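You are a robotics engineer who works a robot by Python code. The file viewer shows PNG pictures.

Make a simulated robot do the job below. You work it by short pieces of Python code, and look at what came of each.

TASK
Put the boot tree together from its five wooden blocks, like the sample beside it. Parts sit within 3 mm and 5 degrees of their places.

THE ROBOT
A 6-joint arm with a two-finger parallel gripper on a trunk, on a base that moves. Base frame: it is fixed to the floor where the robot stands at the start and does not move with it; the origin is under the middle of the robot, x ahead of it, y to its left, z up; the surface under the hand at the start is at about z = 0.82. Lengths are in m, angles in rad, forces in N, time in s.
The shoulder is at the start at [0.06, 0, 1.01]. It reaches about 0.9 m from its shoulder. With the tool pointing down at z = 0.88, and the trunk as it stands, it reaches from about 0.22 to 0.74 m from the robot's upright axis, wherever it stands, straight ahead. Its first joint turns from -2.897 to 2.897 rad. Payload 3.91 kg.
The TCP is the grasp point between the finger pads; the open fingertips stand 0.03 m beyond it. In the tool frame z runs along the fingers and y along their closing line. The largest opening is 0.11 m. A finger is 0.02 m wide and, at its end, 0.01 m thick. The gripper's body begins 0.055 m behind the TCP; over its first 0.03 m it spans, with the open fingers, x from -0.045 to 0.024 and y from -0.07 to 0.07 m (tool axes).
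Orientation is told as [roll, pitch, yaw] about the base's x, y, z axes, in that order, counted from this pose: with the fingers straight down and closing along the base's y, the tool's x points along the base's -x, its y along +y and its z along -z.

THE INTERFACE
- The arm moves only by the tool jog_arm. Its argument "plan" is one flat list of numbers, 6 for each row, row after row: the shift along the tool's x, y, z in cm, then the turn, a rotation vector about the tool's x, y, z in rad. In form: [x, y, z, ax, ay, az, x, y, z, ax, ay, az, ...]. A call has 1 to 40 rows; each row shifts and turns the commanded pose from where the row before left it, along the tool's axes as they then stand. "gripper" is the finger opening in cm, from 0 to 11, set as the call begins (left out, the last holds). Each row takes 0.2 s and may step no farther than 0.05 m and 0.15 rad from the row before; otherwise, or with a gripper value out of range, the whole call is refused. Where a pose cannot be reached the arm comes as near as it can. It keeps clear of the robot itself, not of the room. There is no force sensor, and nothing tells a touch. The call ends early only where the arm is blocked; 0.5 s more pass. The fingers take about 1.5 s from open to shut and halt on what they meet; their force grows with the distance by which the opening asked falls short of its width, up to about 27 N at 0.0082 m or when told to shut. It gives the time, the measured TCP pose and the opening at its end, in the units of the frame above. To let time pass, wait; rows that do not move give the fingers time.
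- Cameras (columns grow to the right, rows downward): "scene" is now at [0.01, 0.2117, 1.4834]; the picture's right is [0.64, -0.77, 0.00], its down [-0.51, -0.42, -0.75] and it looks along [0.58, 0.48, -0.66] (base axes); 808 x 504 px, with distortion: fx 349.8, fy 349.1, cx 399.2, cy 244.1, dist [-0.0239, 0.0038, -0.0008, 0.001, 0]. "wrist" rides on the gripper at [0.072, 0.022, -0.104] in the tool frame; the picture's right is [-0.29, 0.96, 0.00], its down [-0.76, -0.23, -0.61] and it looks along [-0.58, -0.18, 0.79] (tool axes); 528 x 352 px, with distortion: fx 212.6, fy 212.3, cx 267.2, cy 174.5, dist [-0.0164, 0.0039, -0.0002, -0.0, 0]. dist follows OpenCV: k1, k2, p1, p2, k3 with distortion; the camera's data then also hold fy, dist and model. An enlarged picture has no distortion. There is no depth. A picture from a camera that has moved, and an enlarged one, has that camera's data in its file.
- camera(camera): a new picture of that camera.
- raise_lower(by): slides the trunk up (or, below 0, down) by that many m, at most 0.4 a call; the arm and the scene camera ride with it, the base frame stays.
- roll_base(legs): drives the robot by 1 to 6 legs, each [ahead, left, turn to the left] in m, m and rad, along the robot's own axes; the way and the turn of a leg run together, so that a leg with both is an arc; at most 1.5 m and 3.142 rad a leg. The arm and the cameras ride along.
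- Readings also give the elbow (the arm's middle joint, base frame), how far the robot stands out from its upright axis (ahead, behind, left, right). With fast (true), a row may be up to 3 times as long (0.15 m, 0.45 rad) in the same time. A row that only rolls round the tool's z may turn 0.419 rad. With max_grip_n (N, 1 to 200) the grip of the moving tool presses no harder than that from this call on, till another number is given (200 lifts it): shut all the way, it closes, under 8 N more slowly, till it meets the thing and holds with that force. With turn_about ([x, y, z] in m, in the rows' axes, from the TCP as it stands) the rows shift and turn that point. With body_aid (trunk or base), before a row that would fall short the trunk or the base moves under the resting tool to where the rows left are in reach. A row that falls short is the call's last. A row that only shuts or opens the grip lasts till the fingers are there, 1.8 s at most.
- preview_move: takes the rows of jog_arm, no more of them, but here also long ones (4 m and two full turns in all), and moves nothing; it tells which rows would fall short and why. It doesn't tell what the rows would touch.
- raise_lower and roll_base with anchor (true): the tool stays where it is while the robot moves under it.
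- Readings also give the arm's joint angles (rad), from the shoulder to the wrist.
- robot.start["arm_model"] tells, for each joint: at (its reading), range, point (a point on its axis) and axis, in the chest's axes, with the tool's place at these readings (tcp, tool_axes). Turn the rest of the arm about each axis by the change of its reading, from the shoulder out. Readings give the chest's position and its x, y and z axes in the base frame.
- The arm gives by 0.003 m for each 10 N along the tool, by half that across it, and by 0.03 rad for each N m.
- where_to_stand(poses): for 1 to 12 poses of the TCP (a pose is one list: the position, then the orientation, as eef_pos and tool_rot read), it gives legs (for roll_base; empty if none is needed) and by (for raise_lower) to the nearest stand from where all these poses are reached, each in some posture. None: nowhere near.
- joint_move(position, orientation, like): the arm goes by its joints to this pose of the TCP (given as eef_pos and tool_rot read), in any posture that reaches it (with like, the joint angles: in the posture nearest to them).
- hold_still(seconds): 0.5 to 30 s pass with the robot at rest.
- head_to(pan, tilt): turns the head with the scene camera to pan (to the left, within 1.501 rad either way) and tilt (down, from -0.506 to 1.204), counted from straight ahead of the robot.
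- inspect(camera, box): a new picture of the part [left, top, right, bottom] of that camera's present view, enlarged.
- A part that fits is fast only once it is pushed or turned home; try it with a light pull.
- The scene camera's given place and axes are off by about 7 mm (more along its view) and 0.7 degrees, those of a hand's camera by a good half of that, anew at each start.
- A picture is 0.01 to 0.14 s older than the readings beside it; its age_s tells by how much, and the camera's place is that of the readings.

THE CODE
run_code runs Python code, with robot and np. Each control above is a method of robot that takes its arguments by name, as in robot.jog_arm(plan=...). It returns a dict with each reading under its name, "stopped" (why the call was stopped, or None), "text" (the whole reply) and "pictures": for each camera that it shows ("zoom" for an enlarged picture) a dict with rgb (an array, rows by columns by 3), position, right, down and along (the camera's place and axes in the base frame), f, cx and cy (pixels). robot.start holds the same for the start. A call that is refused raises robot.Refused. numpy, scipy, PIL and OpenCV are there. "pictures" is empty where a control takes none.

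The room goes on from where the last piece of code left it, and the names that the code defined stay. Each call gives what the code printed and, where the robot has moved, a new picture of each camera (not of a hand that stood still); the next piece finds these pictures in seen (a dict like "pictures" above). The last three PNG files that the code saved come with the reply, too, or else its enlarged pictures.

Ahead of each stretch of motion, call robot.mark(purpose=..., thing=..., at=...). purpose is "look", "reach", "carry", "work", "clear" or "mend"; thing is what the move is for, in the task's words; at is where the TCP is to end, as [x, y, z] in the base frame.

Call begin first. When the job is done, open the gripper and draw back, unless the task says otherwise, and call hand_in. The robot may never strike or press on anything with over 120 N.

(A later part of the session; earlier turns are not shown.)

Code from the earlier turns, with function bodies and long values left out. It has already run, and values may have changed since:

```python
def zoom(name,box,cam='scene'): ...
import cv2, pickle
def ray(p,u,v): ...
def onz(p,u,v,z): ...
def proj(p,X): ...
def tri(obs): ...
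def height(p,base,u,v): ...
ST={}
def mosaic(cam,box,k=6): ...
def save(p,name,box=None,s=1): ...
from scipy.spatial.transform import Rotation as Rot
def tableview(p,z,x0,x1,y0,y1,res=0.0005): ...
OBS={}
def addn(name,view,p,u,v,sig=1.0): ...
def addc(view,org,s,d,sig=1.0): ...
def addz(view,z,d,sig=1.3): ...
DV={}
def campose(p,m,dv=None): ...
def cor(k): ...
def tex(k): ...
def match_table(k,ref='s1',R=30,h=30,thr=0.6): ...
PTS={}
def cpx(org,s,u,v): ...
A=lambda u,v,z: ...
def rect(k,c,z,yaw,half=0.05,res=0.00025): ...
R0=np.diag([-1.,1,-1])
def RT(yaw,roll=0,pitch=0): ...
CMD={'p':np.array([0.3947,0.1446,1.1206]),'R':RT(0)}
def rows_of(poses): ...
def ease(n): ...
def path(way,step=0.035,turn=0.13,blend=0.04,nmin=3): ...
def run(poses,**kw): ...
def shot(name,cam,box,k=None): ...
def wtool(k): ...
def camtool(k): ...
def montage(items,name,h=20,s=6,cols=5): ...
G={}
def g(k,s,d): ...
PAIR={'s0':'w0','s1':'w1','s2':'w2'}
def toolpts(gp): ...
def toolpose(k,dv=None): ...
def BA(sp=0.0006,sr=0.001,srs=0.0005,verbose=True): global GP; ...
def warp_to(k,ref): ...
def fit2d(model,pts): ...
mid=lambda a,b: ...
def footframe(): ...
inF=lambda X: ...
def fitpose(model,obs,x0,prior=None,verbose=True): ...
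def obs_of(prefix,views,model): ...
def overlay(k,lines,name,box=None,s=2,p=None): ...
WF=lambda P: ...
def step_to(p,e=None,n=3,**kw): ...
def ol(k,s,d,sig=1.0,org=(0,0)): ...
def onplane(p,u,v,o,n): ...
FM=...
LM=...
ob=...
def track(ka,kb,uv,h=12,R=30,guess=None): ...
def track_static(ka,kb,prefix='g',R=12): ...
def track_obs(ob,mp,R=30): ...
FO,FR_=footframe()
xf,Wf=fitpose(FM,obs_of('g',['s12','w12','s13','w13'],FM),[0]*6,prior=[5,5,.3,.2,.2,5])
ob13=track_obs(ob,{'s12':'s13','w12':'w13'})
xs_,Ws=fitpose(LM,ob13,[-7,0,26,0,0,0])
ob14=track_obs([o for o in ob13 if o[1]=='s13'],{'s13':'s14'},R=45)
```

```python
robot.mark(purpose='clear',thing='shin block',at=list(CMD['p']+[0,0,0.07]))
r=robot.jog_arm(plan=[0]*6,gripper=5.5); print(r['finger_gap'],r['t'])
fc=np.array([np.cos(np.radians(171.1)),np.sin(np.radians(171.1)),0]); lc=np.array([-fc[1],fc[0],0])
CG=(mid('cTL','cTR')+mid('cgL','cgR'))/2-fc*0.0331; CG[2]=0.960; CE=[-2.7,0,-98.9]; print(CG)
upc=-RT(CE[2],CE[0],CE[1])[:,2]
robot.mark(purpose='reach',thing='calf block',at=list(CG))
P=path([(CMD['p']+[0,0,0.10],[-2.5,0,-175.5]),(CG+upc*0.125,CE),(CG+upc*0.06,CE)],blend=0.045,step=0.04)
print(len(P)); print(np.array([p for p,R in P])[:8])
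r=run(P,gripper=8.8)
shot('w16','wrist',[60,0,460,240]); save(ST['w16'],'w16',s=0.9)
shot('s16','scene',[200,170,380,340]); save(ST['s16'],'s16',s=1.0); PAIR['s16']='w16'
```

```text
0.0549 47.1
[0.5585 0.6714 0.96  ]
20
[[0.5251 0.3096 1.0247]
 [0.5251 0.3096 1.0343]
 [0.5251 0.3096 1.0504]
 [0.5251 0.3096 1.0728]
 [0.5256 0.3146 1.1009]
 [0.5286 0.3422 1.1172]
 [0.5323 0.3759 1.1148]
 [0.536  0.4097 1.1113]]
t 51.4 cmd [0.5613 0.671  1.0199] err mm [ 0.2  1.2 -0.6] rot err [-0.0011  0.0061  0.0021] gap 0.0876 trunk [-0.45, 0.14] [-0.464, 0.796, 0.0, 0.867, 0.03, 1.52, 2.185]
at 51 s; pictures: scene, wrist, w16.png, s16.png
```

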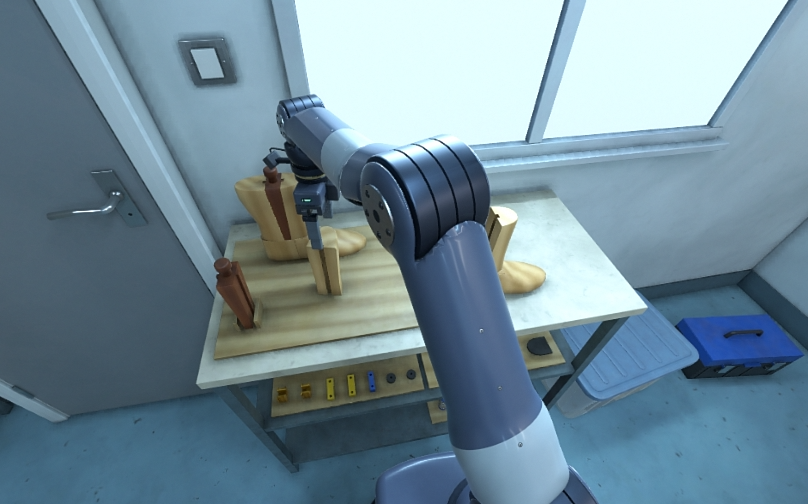

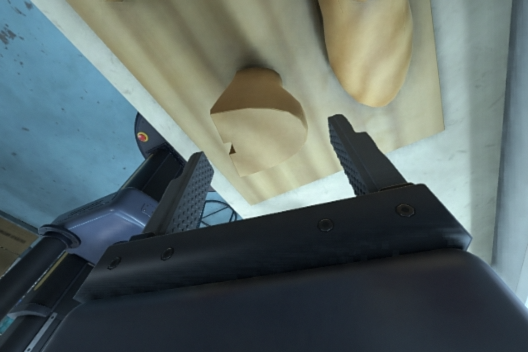

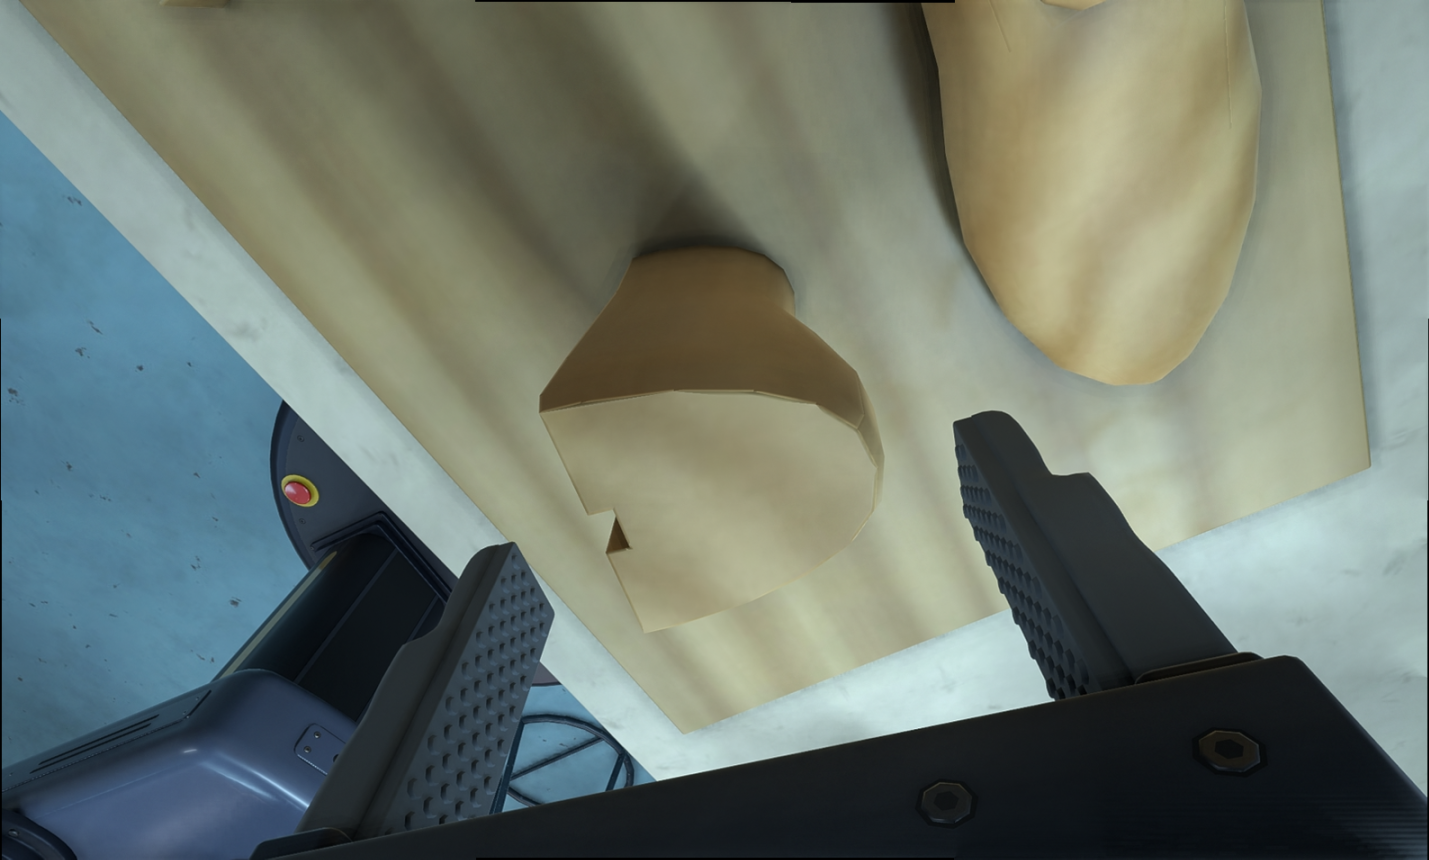

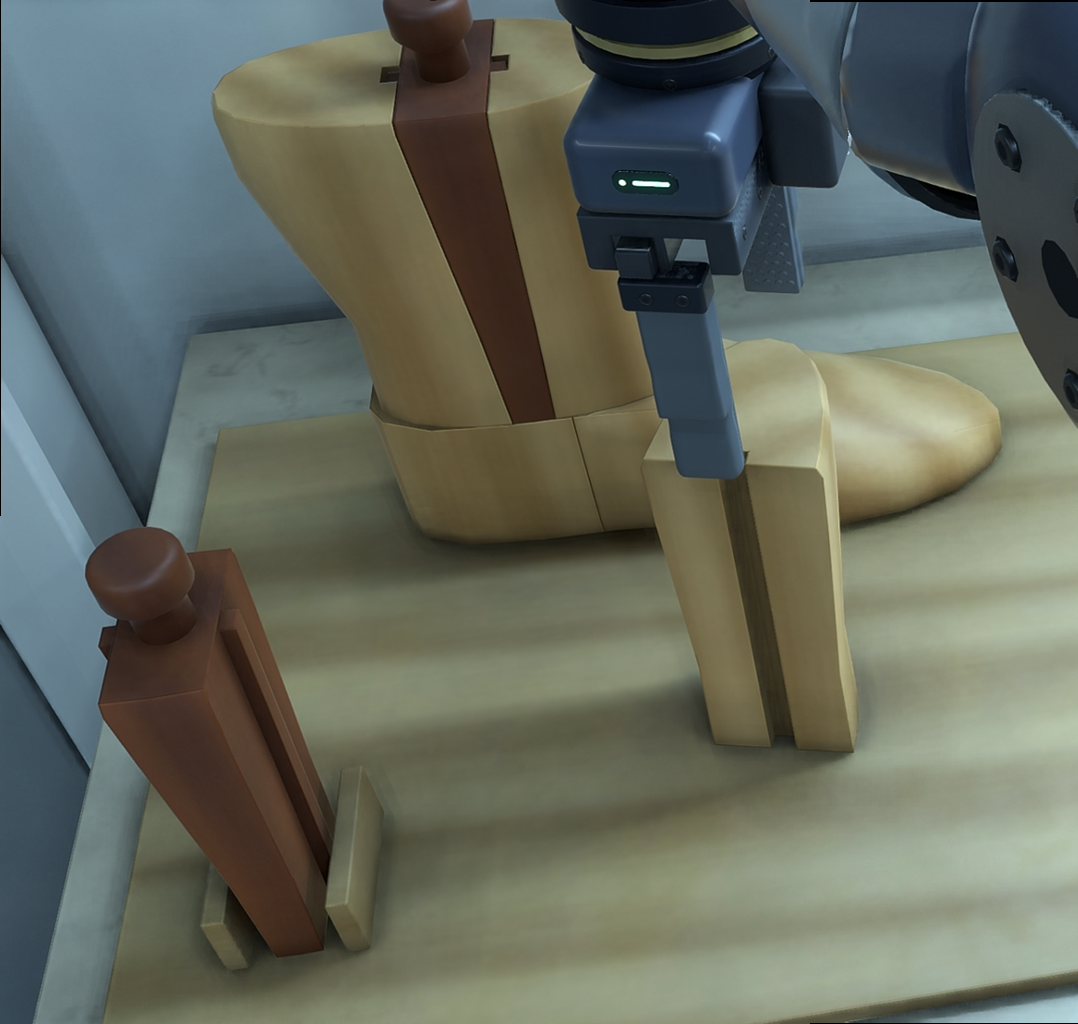

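```python
addc('w16',(0,0),.9,dict(cTL=(542,413),cTR=(644,632),cgL=(588,515),cgbL=(613,510),cgbR=(631,547),cgR=(606,553),cBL=(633,258)),2)
addc('s16',(0,0),1,dict(cTL=(643,460),cTR=(817,468),cBL=(714,743),cBR=(853,751),cgBL=(771,746),cgBR=(797,748),cgR=(745,465),cgbR=(749,451),kTnL=(102,702),kTnR=(206,691),kTfR=(232,548),kBnL=(276,956),kBnR=(323,950),mTnL=(392,121),mTnR=(487,112),mTfR=(494,19),mBnL=(511,423)))
OBS['kTnR'].pop('s3')
BA(verbose=False);FO,FR_=footframe()
p,R=toolpose('w16'); print('tool',p,(p-CMD['p'])*1e3,Rot.from_matrix(R@CMD['R'].T).as_rotvec(),DV['w16'])
for n in ['cTL','cTR','cgL','cgR','cgbL','cgbR','cBL','cBR']: X=PTS[n]-CG; print(n,(np.array([X@fc,X@lc,X[2]])*1e3).round(1))
for uv,z in [((876,468),.9783),((884,457),.969)]:
    X=onz(cor('w16'),*cpx((0,0),.9,*uv),z)-CG; print((np.array([X@fc,X@lc,X[2]])*1e3).round(1))
```

```text
tool [0.5612 0.6726 1.0204] [-0.1237  1.6162  0.4895] [-0.0012  0.0042  0.0012] [-0.0002  0.      0.0003 -0.0001  0.0001 -0.    ]
cTL [ 32.8 -29.7  17.4]
cTR [33.  29.5 17.7]
cgL [32.8 -5.3 17.8]
cgR [33.1  5.1 17.8]
cgbL [26.8 -5.3 18. ]
cgbR [26.9  5.  18. ]
cBL [  39.7  -27.7 -132.4]
cBR [  40.1   26.5 -131.9]
[-30.3  -0.4  18.3]
[-32.4   2.3   9. ]
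at 51 s; pictures: none, as the robot has not moved
```

```python
r=run(path([(CG+[0,-0.0012,-0.0005],CE)],step=0.025))
r=robot.jog_arm(plan=[0]*6,gripper=0); print(r['finger_gap'],r['stopped'])
shot('w17','wrist',[140,50,380,240]); save(ST['w17'],'w17')
```

```text
t 52.8 cmd [0.5585 0.6702 0.9595] err mm [-0.1  1.5 -0.8] rot err [-0.0011  0.0061  0.0021] gap 0.0876 trunk [-0.45, 0.14] [-0.464, 0.834, 0.0, 0.984, 0.03, 1.365, 2.182]
0.0661 None
at 54 s; pictures: scene, wrist, w17.png
```

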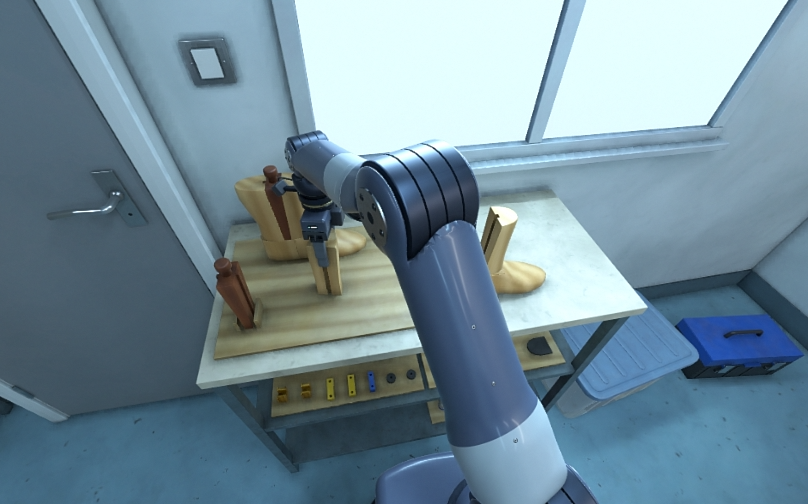

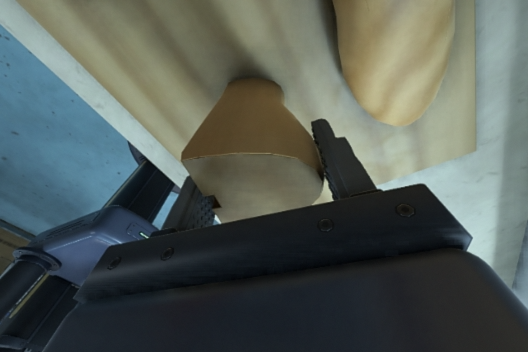

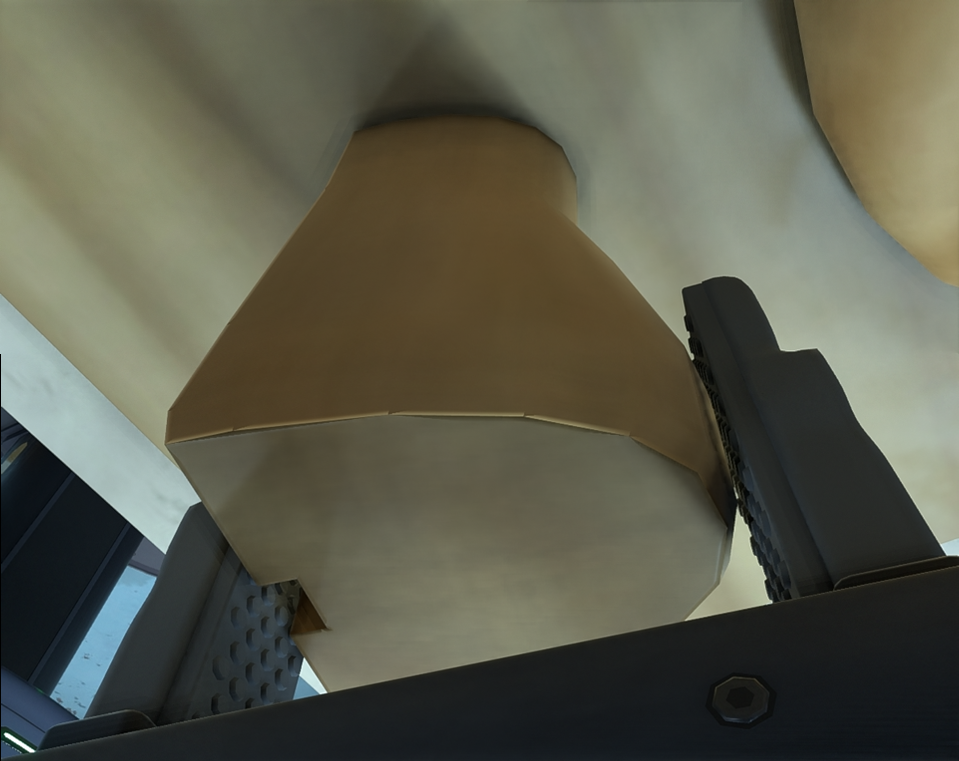

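```python
CM=dict(BL=(0,27.1,0),BR=(0,-27.1,0),gBL=(0,5.1,0),gBR=(0,-5.1,0),TL=(-7,29.5,150),TR=(-7,-29.5,150),gL=(-7,5.2,150),gR=(-7,-5.2,150),gbL=(-13,5.1,150),gbR=(-13,-5.1,150))
ob17=ol('w17',1,dict(TR=(167,445),gR=(259,587),gbR=(297,579),gbL=(329,630),gL=(289,635),BR=(355,132)),2)
x0=np.r_[inF(mid('cBL','cBR')),0,0,171.1+84.9]
xc,Wc=fitpose(CM,ob17,x0,prior=[3,3,.7,.7,.7,2]); print(x0)
def rel_in_tool(k,x):
    p,R=toolpose(k); Rp=FR_@Rot.from_euler('xyz',x[3:],degrees=True).as_matrix(); op=WF(x[:3]); return R.T@(op-p),R.T@Rp
def tool_for(rel,xt):
    Rp=FR_@Rot.from_euler('xyz',xt[3:],degrees=True).as_matrix(); R=Rp@rel[1].T; return WF(xt[:3])-R@rel[0],Rot.from_matrix(R@R0).as_euler('xyz',degrees=True)
relc=rel_in_tool('w17',xc); T,E=tool_for(relc,[-23.6,0,0,0,0,0.15]); print(relc[0],T,E)
robot.mark(purpose='carry',thing='calf block',at=list(T))
E=E-[0,0.2,0]
P=path([([0.556,0.665,1.03],[-2.7,0,-95]),([0.535,0.54,1.085],[-2.7,0,-48]),(T+[0,0.004,0.058],E),(T+[0,0,0.031],E)],blend=0.05,step=0.03,turn=0.125)
pv=robot.preview_move(plan=rows_of(P))['text']; print(len(P),pv)
if pv.startswith('every'):
    r=run(P)
    shot('w18','wrist',[60,0,440,240]); save(ST['w18'],'w18',s=0.9)
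    shot('s18','scene',[415,160,550,310]); save(ST['s18'],'s18',s=1.3); PAIR['s18']='w18'
```

```text
pose [-346.84   29.24  -60.6     0.05   -0.29  255.49] +- [0.5  0.6  0.52 0.2  0.23 0.59]
[]
[-346.8   29.5  -60.6    0.     0.   256. ]
[ 0.0011 -0.0334  0.1328] [0.5151 0.3929 1.0197] [-2.5839 -0.248   5.8109]
24 every row is in reach
t 59.0 cmd [0.5151 0.3929 1.0507] err mm [1.2 1.8 0.6] rot err [-0.0012  0.0027  0.0056] gap 0.0661 trunk [-0.45, 0.14] [0.026, 0.445, 0.0, 1.323, -0.045, 1.361, -0.124]
at 59 s; pictures: scene, wrist, w18.png, s18.png
```

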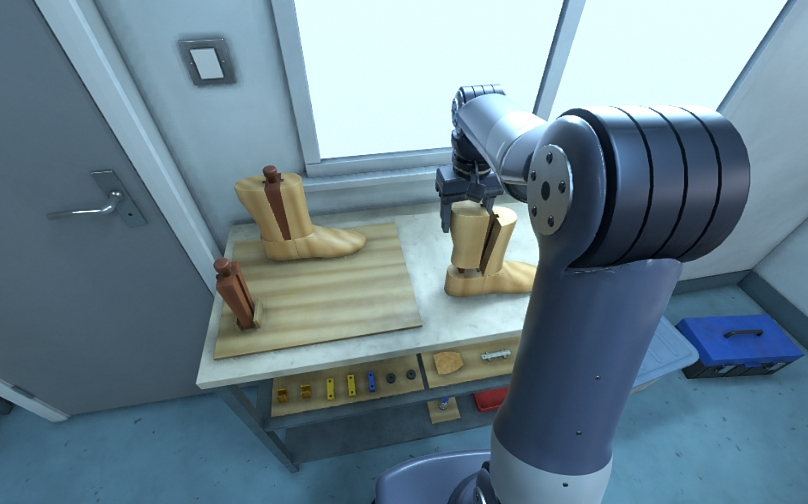

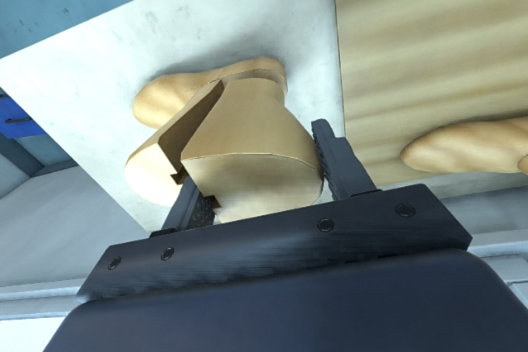

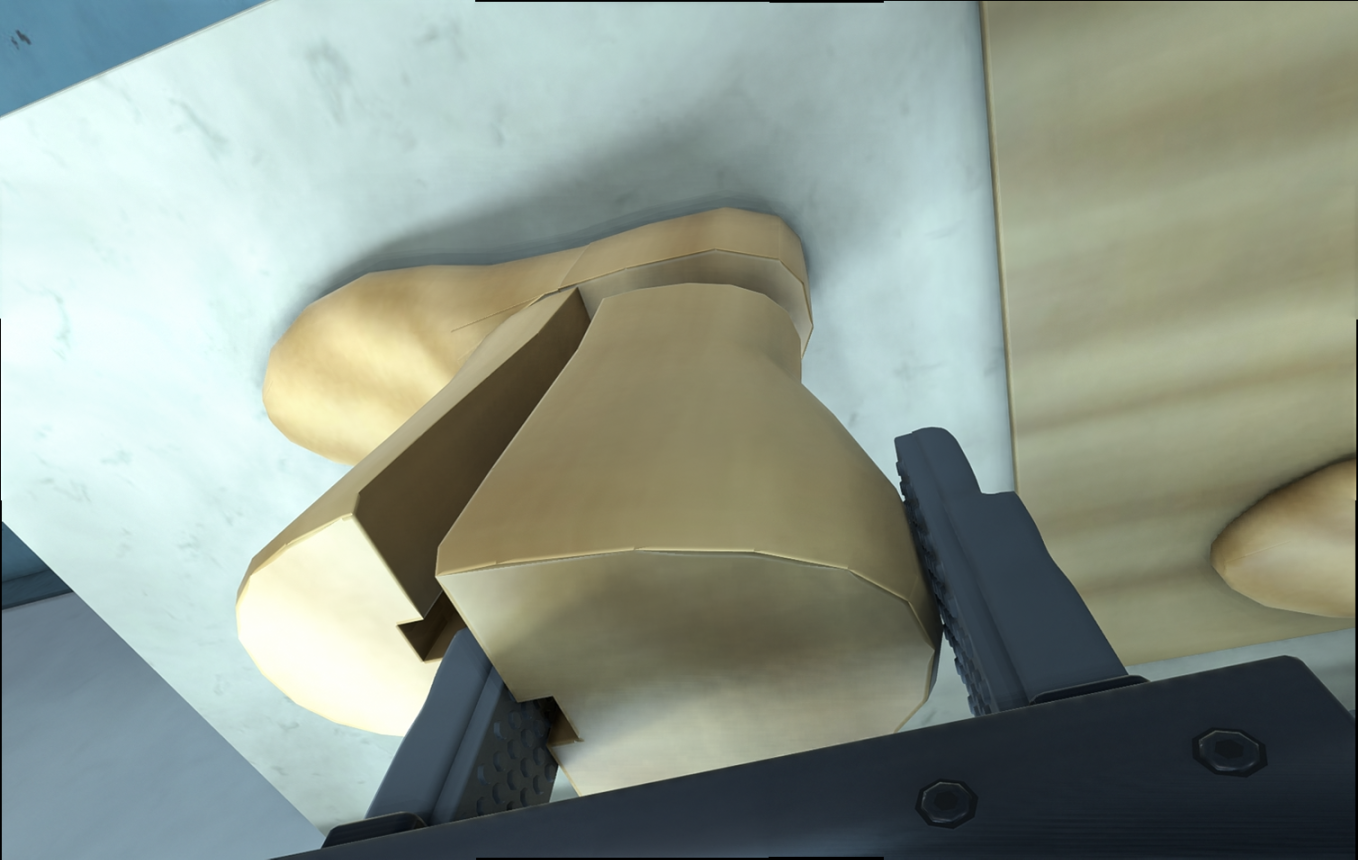

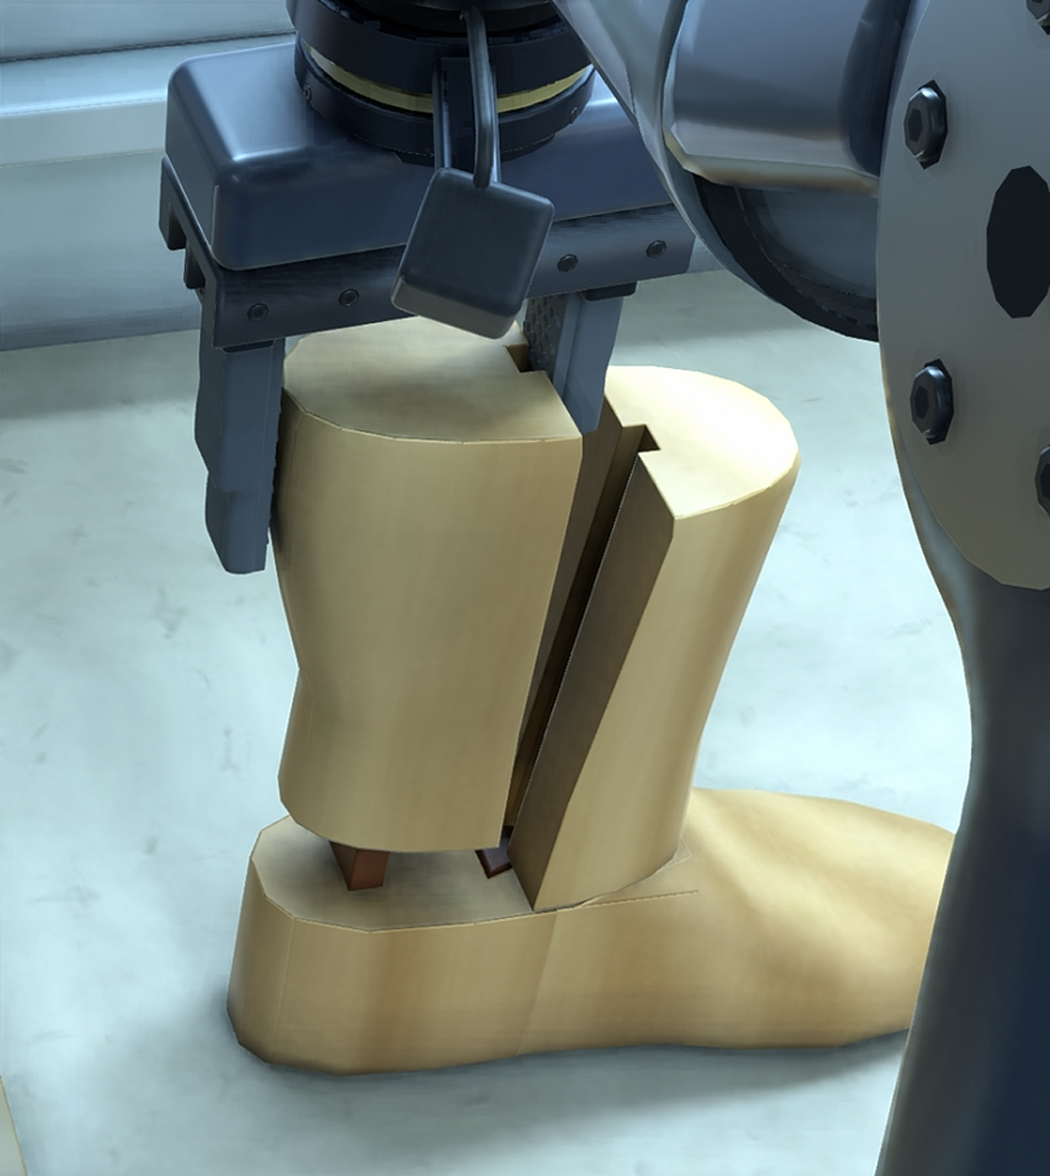

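```python
track_static('s13','s18')
addc('w18',(0,0),.9,dict(gTn=(560,290),g2R=(716,250),g1R=(779,260),gL=(451,331)),1.5)
for (n,uv) in dict(sc1=(258,312),sc2=(349,297),sc3=(567,263),sc4=(656,248)).items(): G[(n,'s18')]=np.array(cpx((0,0),1.3,*uv))
for k in ['w18','s18']: match_table(k,R=10)
BA(verbose=False);FO,FR_=footframe()
xf,Wf=fitpose(FM,obs_of('g',['s12','w12','s13','w13','s18','w18'],FM),[0]*6,prior=[5,5,.3,.2,.2,5],verbose=False); print('foot',xf)
obS=ol('s18',1.3,dict(TR=(675,518),gR=(638,452),gbR=(661,448),gbL=(646,424),gL=(622,427),BR=(533,910)))+ol('w18',.9,dict(TR=(353,516),gR=(423,620),gbR=(396,625),gbL=(423,661),BR=(577,287)),2)
xs_,Ws=fitpose(LM,obS,[-7,0,0,0,0,0])
obC=ol('s18',1.3,dict(TR=(582,436),gR=(545,371),gbR=(520,372),gbL=(505,346),BR=(500,846)))+ol('w18',.9,dict(TR=(437,575),gR=(518,702),gbR=(554,696),gbL=(583,741),gL=(547,746),BR=(602,298)),2)
xc,Wc=fitpose(CM,obC,[-23,0,31,0,0,0]); print('mortise',inF(Wc((-27.3,0,0))),'tenon',inF(Wf((-50.7,0,25))))
p,R=toolpose('w18'); print('tool',p,(p-CMD['p'])*1e3,Rot.from_matrix(R@CMD['R'].T).as_rotvec(),DV['w18'])
```

```text
tracked s18 3
w18 matches 56 [ 0.0009 -0.      0.    ]
s18 matches 24 [-0.  0.  0.]
foot [-0.0563  0.1925  0.1101  0.0845  0.1319  0.1492]
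pose [-6.41  1.19  0.17 -0.08  0.08 -1.12] +- [0.45 0.46 0.47 0.18 0.17 0.56]
[]
pose [-22.83   0.49  31.74   0.12  -0.26   0.45] +- [0.43 0.48 0.54 0.17 0.16 0.52]
[]
mortise [-50.1   0.3  31.6] tenon [-50.7   0.   25.2]
tool [0.5156 0.3926 1.0513] [ 0.4386 -0.2579  0.5778] [0.0009 0.001  0.0028] [-0.001   0.0004  0.     -0.0009  0.0007  0.001 ]
at 59 s; pictures: none, as the robot has not moved
```

```python
r=run(path([(CMD['p']+FR_@np.array([-0.6,0,-17])/1e3,E+[0,0,-0.3])],step=0.006))
shot('s19','scene',[415,160,550,310]); save(ST['s19'],'s19',s=1.0); PAIR['s19']='w19'
shot('w19','wrist',[60,0,440,240])
for a in [o for o in obC if o[1]=='w18']:
    uv,c=track('w18','w19',a[2:4],h=9); print(a[0],None if uv is None else uv-a[2:4],round(float(c),2))
DV['s19']=DV['s18']; ST['s19'].update({a:ST['s18'][a] for a in ['position','right','down','along']})
_=fitpose(CM,track_obs([o for o in obC if o[1]=='s18'],{'s18':'s19'},R=55),[-23.4,0.4,15,0,-.2,.3],prior=[5,.7,9,.3,.3,1])
```

```text
t 60.7 cmd [0.5151 0.3935 1.0337] err mm [ 0.7 -0.6  0.2] rot err [-0.0004  0.0048  0.0018] gap 0.0661 trunk [-0.45, 0.14] [0.026, 0.459, 0.0, 1.354, -0.045, 1.318, -0.112]
TR [-0.0064 -0.0475] 1.0
gR [-0.0057 -0.0124] 1.0
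gbR [-0.0056  0.0144] 1.0
gbL [0.0015 0.0115] 1.0
gL [ 0.0974 -0.1049] 0.99
BR [0.0165 0.27  ] 0.87
lost BR s18 0.83
pose [-22.57   0.42  13.85  -0.05  -0.19  -0.2 ] +- [0.97 0.7  1.01 0.29 0.3  0.67]
[]
at 61 s; pictures: scene, wrist, s19.png
```

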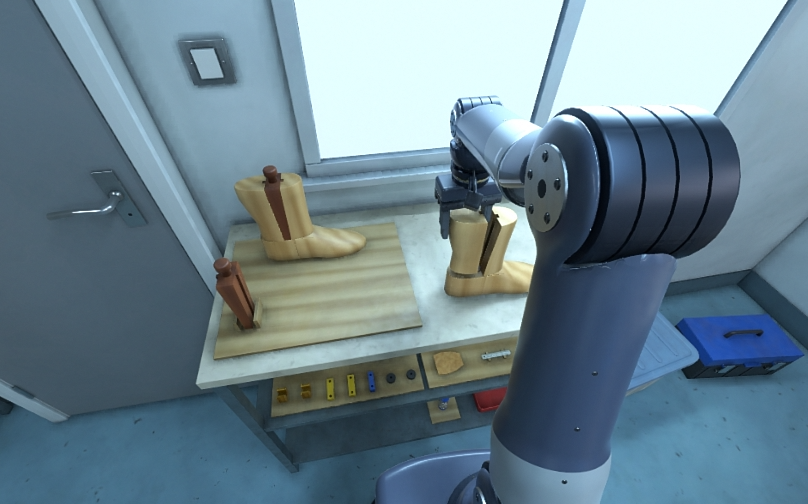

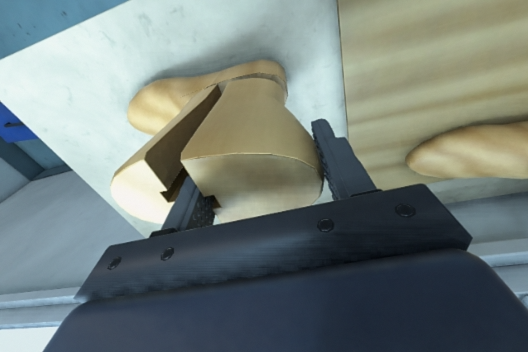

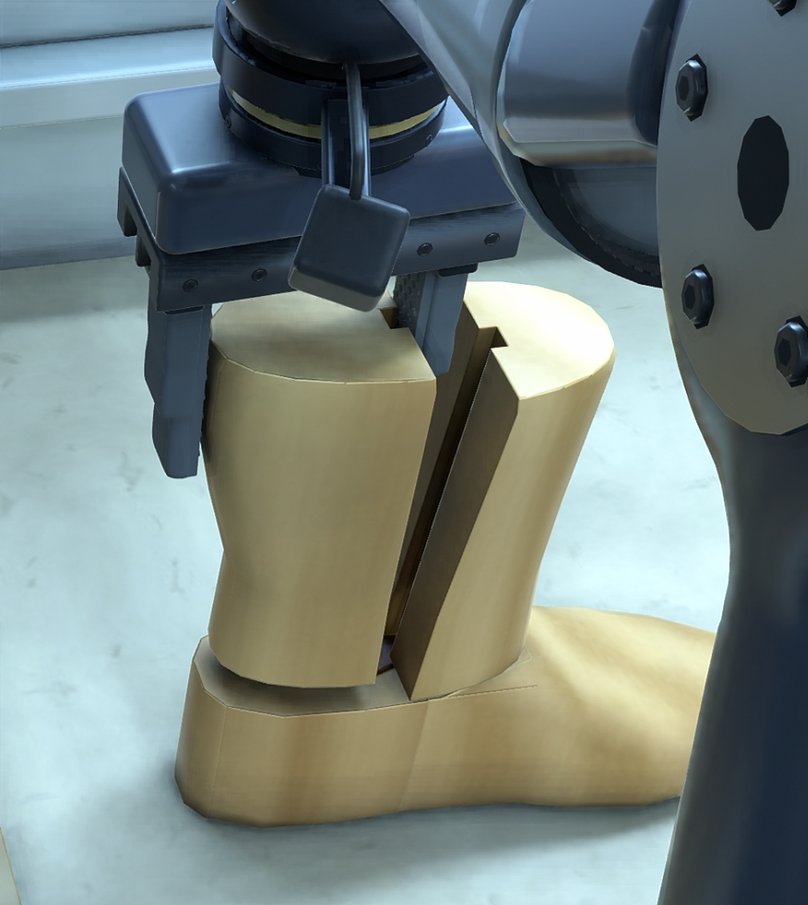

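```python
r=step_to(CMD['p']+FR_@np.array([-0.3,0.1,-16.3])/1e3,E+[0,0,-0.3],n=5)
shot('s20','scene',[415,170,550,310]); save(ST['s20'],'s20',s=1.3); PAIR['s20']='w20'
shot('w20','wrist',[60,0,440,240]); save(ST['w20'],'w20',s=0.9)
```

```text
t 61.8 cmd [0.5152 0.3938 1.0174] err mm [1.2 0.9 2.9] rot err [-0.0034  0.0055 -0.0002] gap 0.0661 trunk [-0.45, 0.14] [0.024, 0.475, 0.0, 1.379, -0.047, 1.279, -0.108]
at 62 s; pictures: scene, wrist, s20.png, w20.png
```

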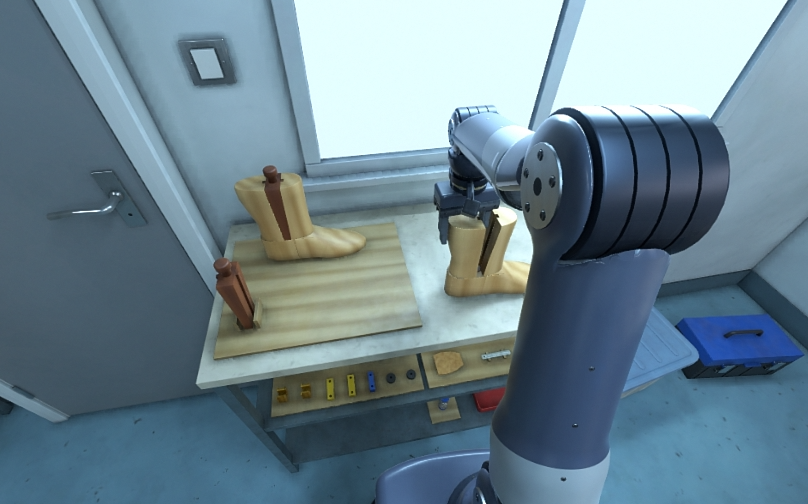

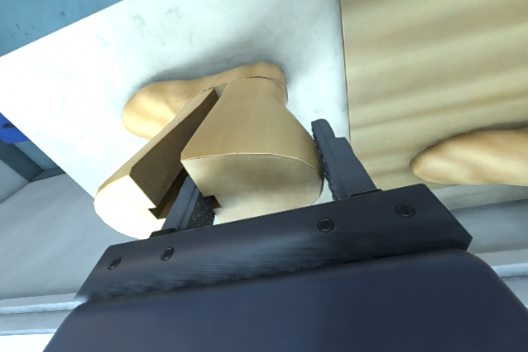

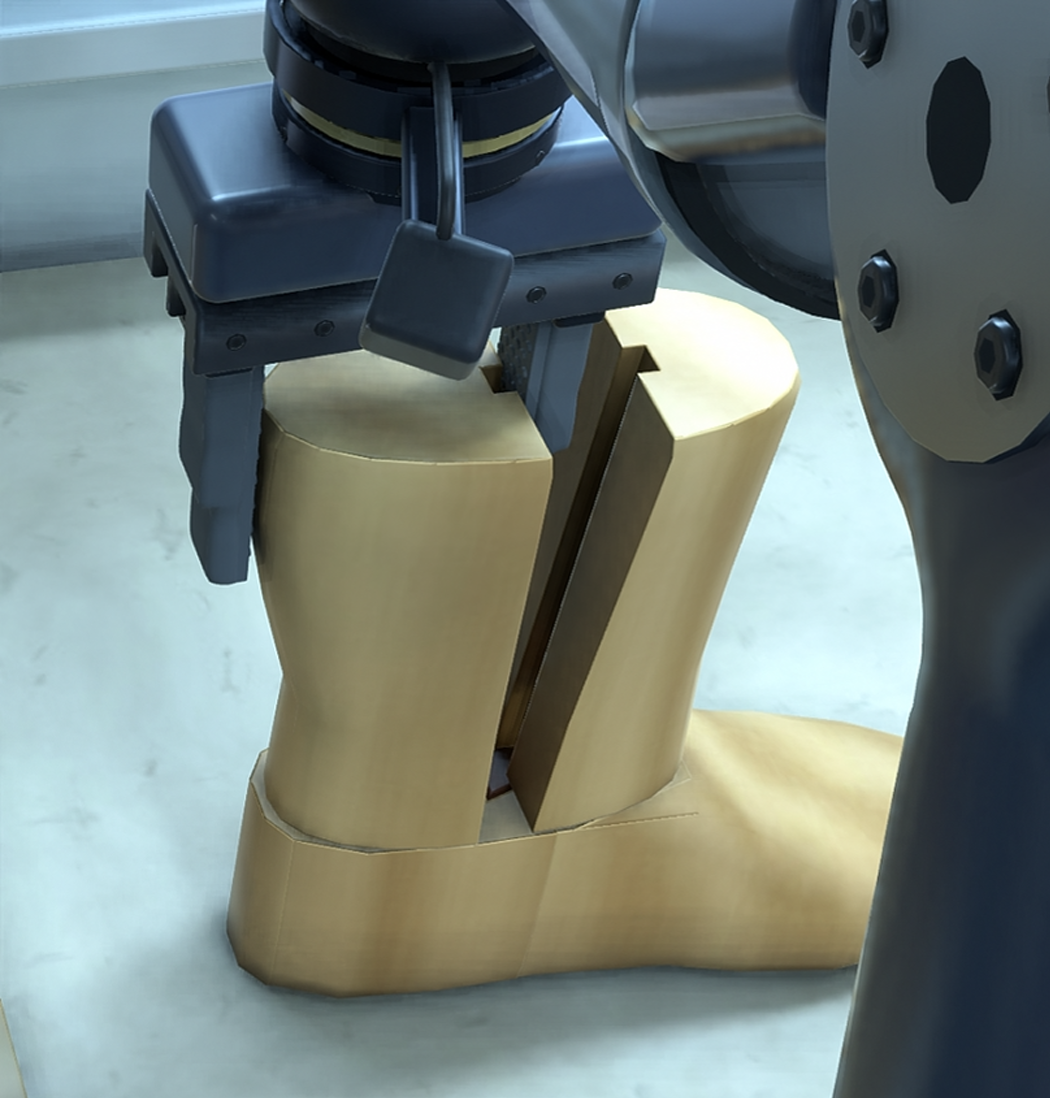

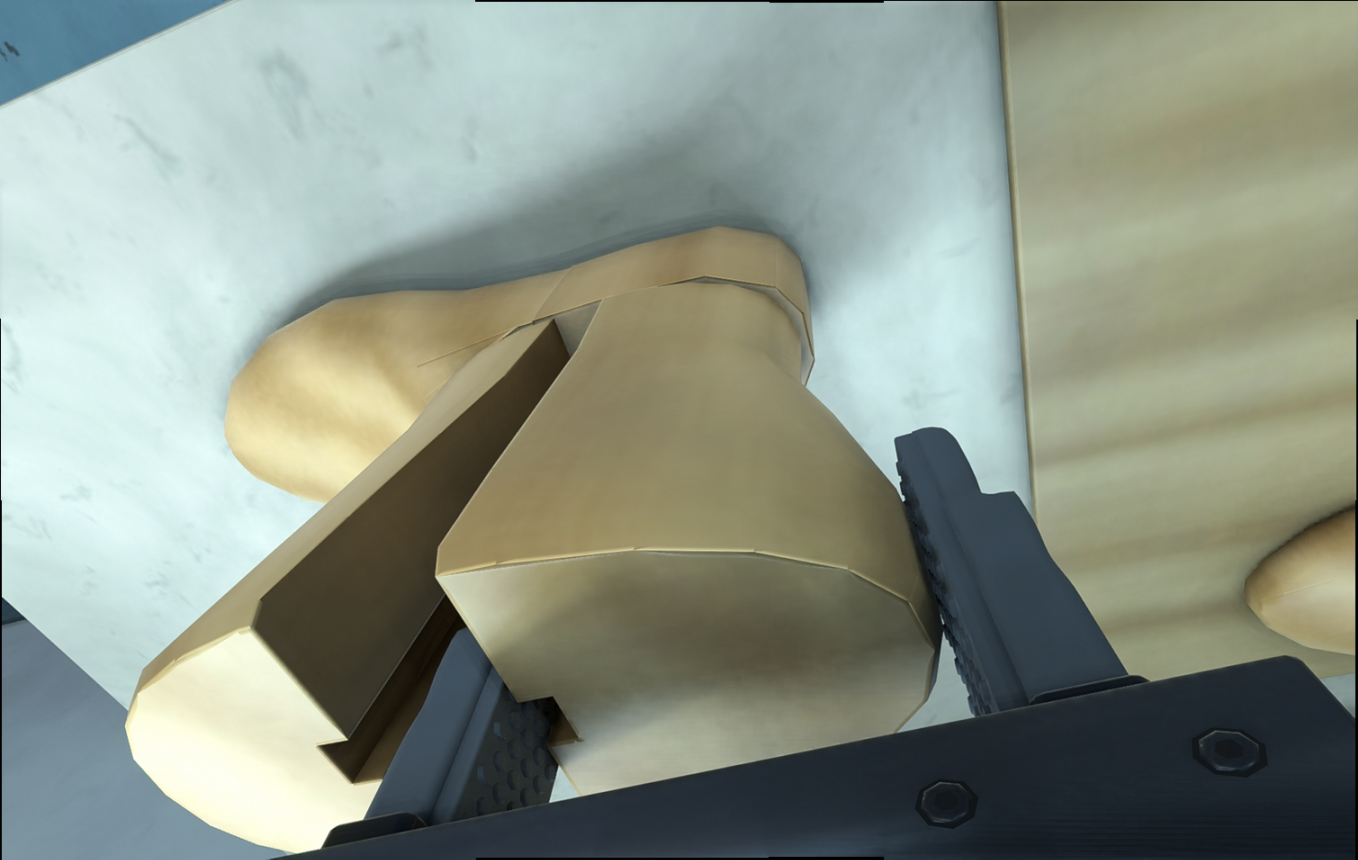

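```python
kt=mid('kTnL','kTfR'); kt[2]=0.9783; print(kt)
KY=5.5; kl=np.array([np.cos(np.radians(KY)),np.sin(np.radians(KY)),0]); kf=np.array([kl[1],-kl[0],0])
def circ(c,rad,z): a=np.linspace(0,2*np.pi,50); return np.stack([c[0]+rad*np.cos(a),c[1]+rad*np.sin(a),np.full(50,z)],1)
KM=dict(TRb=(-15.1,-29.6,150),TRf=(15.1,-29.6,150),TLf=(15.1,29.6,150),TLb=(-15.1,29.6,150),BRb=(-8.1,-27.1,0),BRf=(8.1,-27.1,0),BLf=(8.1,27.1,0),BLb=(-8.1,27.1,0))
Wk=lambda P: kt+(np.array(P,float)-[0,0,150])@np.stack([kf,kl,[0,0,1]])/1e3
lines=[(circ(kt,.0145,kt[2]+.029),(0,255,0)),(circ(kt,.0145,kt[2]+.018),(0,255,255)),(circ(kt,.0095,kt[2]),(255,255,0)),(Wk([KM[n] for n in ['TRb','TRf','TLf','TLb','TRb','BRb','BRf','TRf']]),(255,0,0)),(Wk([(20.3,-4.3,148),(20.3,4.3,148),(13.4,4.3,0),(13.4,-4.3,0),(20.3,-4.3,148)]),(0,0,255))]
overlay('s0',lines,'o1',s=2.2);overlay('s1',lines,'o2',s=2)
```

```text
[0.4706 0.8466 0.9783]
at 62 s; pictures: o1.png, o2.png
```

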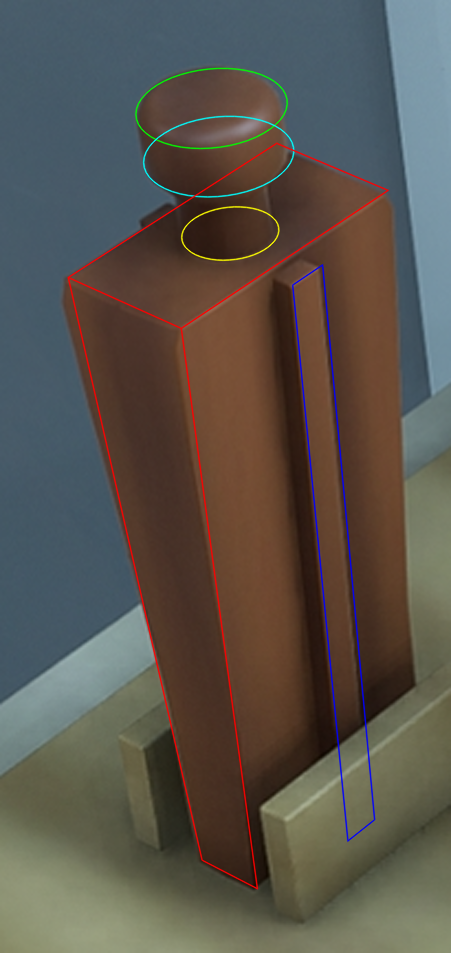

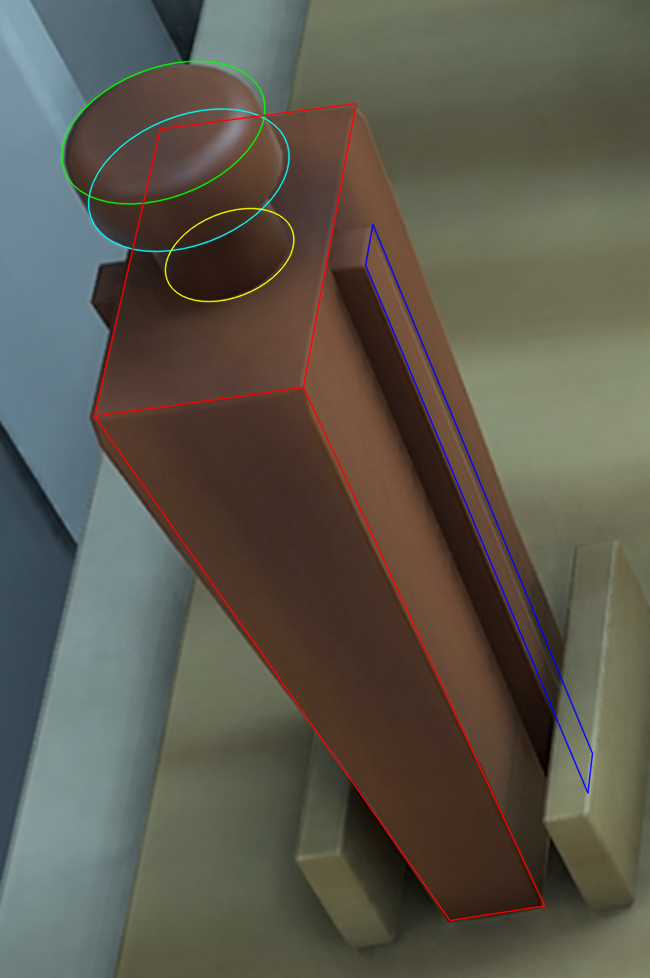

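```python
robot.mark(purpose='clear',thing='calf block',at=list(CMD['p']+[0,0.003,0.07]))
r=robot.jog_arm(plan=[0]*6,gripper=7.5); print(r['finger_gap'],r['t'])
KG=np.array([kt[0],kt[1],1.0113]); KE=[0,0,95.5]
robot.mark(purpose='reach',thing='key block (wedge)',at=list(KG))
e0=Rot.from_matrix(CMD['R']@R0).as_euler('xyz',degrees=True)
P=path([(CMD['p']+[0,0.002,0.105],e0),(KG+[0,0,0.085],KE),(KG+[0,0,0.042],KE)],blend=0.04,step=0.04)
pv=robot.preview_move(plan=rows_of(P))['text']; print(len(P),pv); print(np.array([p for p,R in P])[:8])
if pv.startswith('every') and r['finger_gap']>0.072:
    r=run(P)
    shot('w21','wrist',[100,0,440,240]); save(ST['w21'],'w21',s=1)
    shot('s21','scene',[180,190,315,345]); save(ST['s21'],'s21',s=1.0); PAIR['s21']='w21'
```

```text
0.0751 62.4
22 every row is in reach
[[0.5152 0.3939 1.0204]
 [0.5152 0.394  1.0293]
 [0.5152 0.3943 1.0441]
 [0.5152 0.3947 1.0648]
 [0.5151 0.3959 1.0915]
 [0.5134 0.4136 1.1169]
 [0.5099 0.4491 1.1193]
 [0.5063 0.4856 1.1172]]
t 67.2 cmd [0.4706 0.8466 1.0533] err mm [-0.7  1.7 -0.8] rot err [-0.003  -0.0003  0.0032] gap 0.0751 trunk [-0.45, 0.14] [-0.813, 0.866, 0.0, 0.644, -0.002, 1.634, -0.857]
at 67 s; pictures: scene, wrist, w21.png, s21.png
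```

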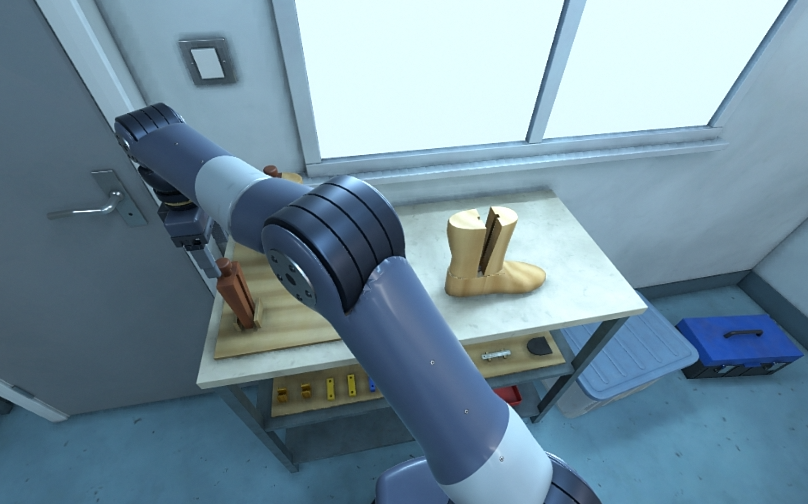

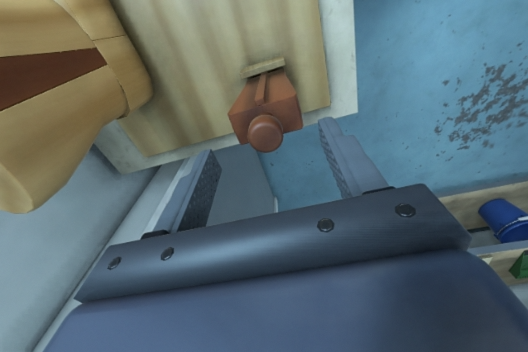

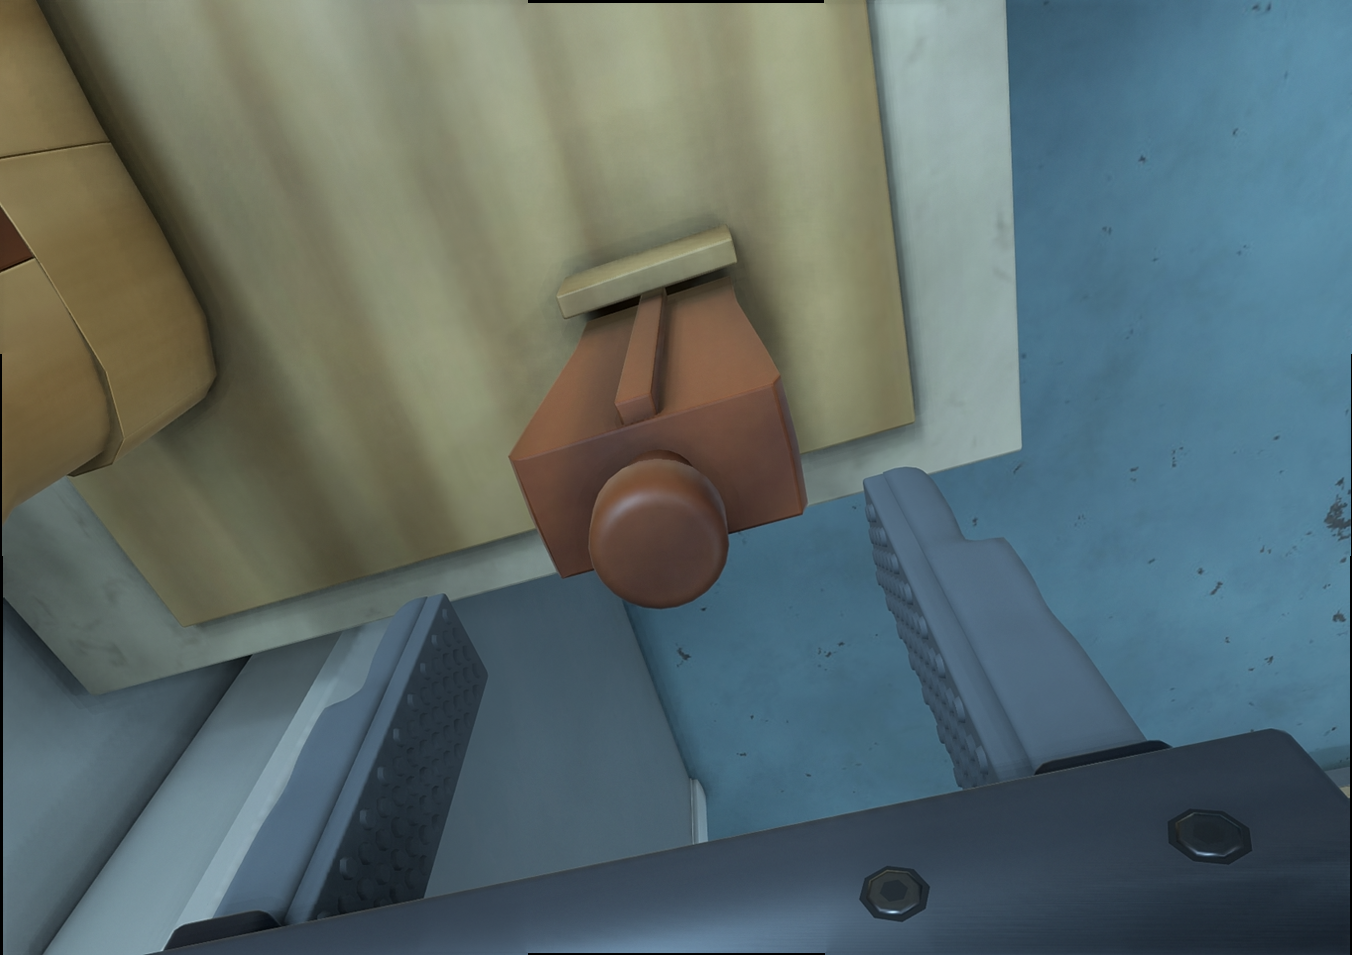

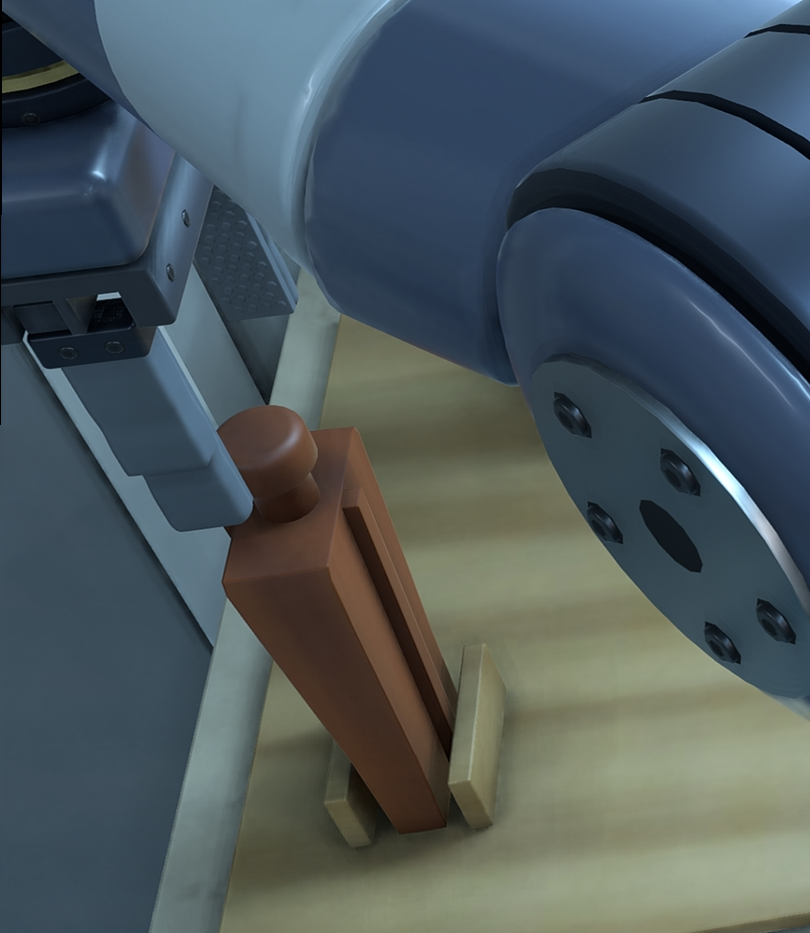

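```python
shot('s21b','scene',[425,195,560,305]); save(ST['s21b'],'s21b',s=1.7)
addc('w21',(0,0),1,dict(kTnR=(775,388),kTnL=(801,514),kTfR=(514,461),kTfL=(562,578),krn=(651,395),krf=(615,404),khA=(731,237),khB=(737,263),khC=(557,296),mBnL=(35,258)),2)
addc('s21',(0,0),1,dict(kTnL=(223,582),kTnR=(328,567),kTfR=(355,427),kBnL=(400,834),kBnR=(446,827),krn=(358,506),krf=(361,487),khA=(469,781),khB=(449,783),khC=(485,644)))
G[('sc1','s21')]=np.array([171,272.]);G[('sc2','s21')]=np.array([186,218.])
keep=ST['s21']; ST['s21']=ST['s21b']; match_table('s21',R=10); ST['s21']=keep
BA(verbose=False);FO,FR_=footframe()
p,R=toolpose('w21'); print('tool',p,(p-CMD['p'])*1e3,Rot.from_matrix(R@CMD['R'].T).as_rotvec(),DV['w21'])
for n in ['kTnR','kTnL','kTfR','krn','krf','kBnL','kBnR']: X=PTS[n]-kt; print(n,(np.array([X@kf,X@kl,X[2]])*1e3).round(1))
X=onz(cor('w21'),562,578,PTS['kTnL'][2])-kt; print((np.array([X@kf,X@kl,X[2]])*1e3).round(1))
```

```text
s21 matches 36 [-0.0001  0.      0.    ]
tool [0.4701 0.8461 1.0529] [-0.4657 -0.5064 -0.4072] [-0.0028  0.002   0.0012] [-0.0001 -0.0002  0.0001 -0.0008 -0.0001 -0.0002]
kTnR [ 14.7 -29.4  -0.6]
kTnL [-15.5 -29.4  -0.4]
kTfR [14.9 29.5 -1.1]
krn [19.6 -3.9 -2.5]
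krf [19.5  4.1 -2.8]
kBnL [  -9.8  -25.1 -153.2]
kBnR [   6.5  -26.2 -152. ]
[-15.8  29.4  -0.4]
at 67 s; pictures: s21b.png
```

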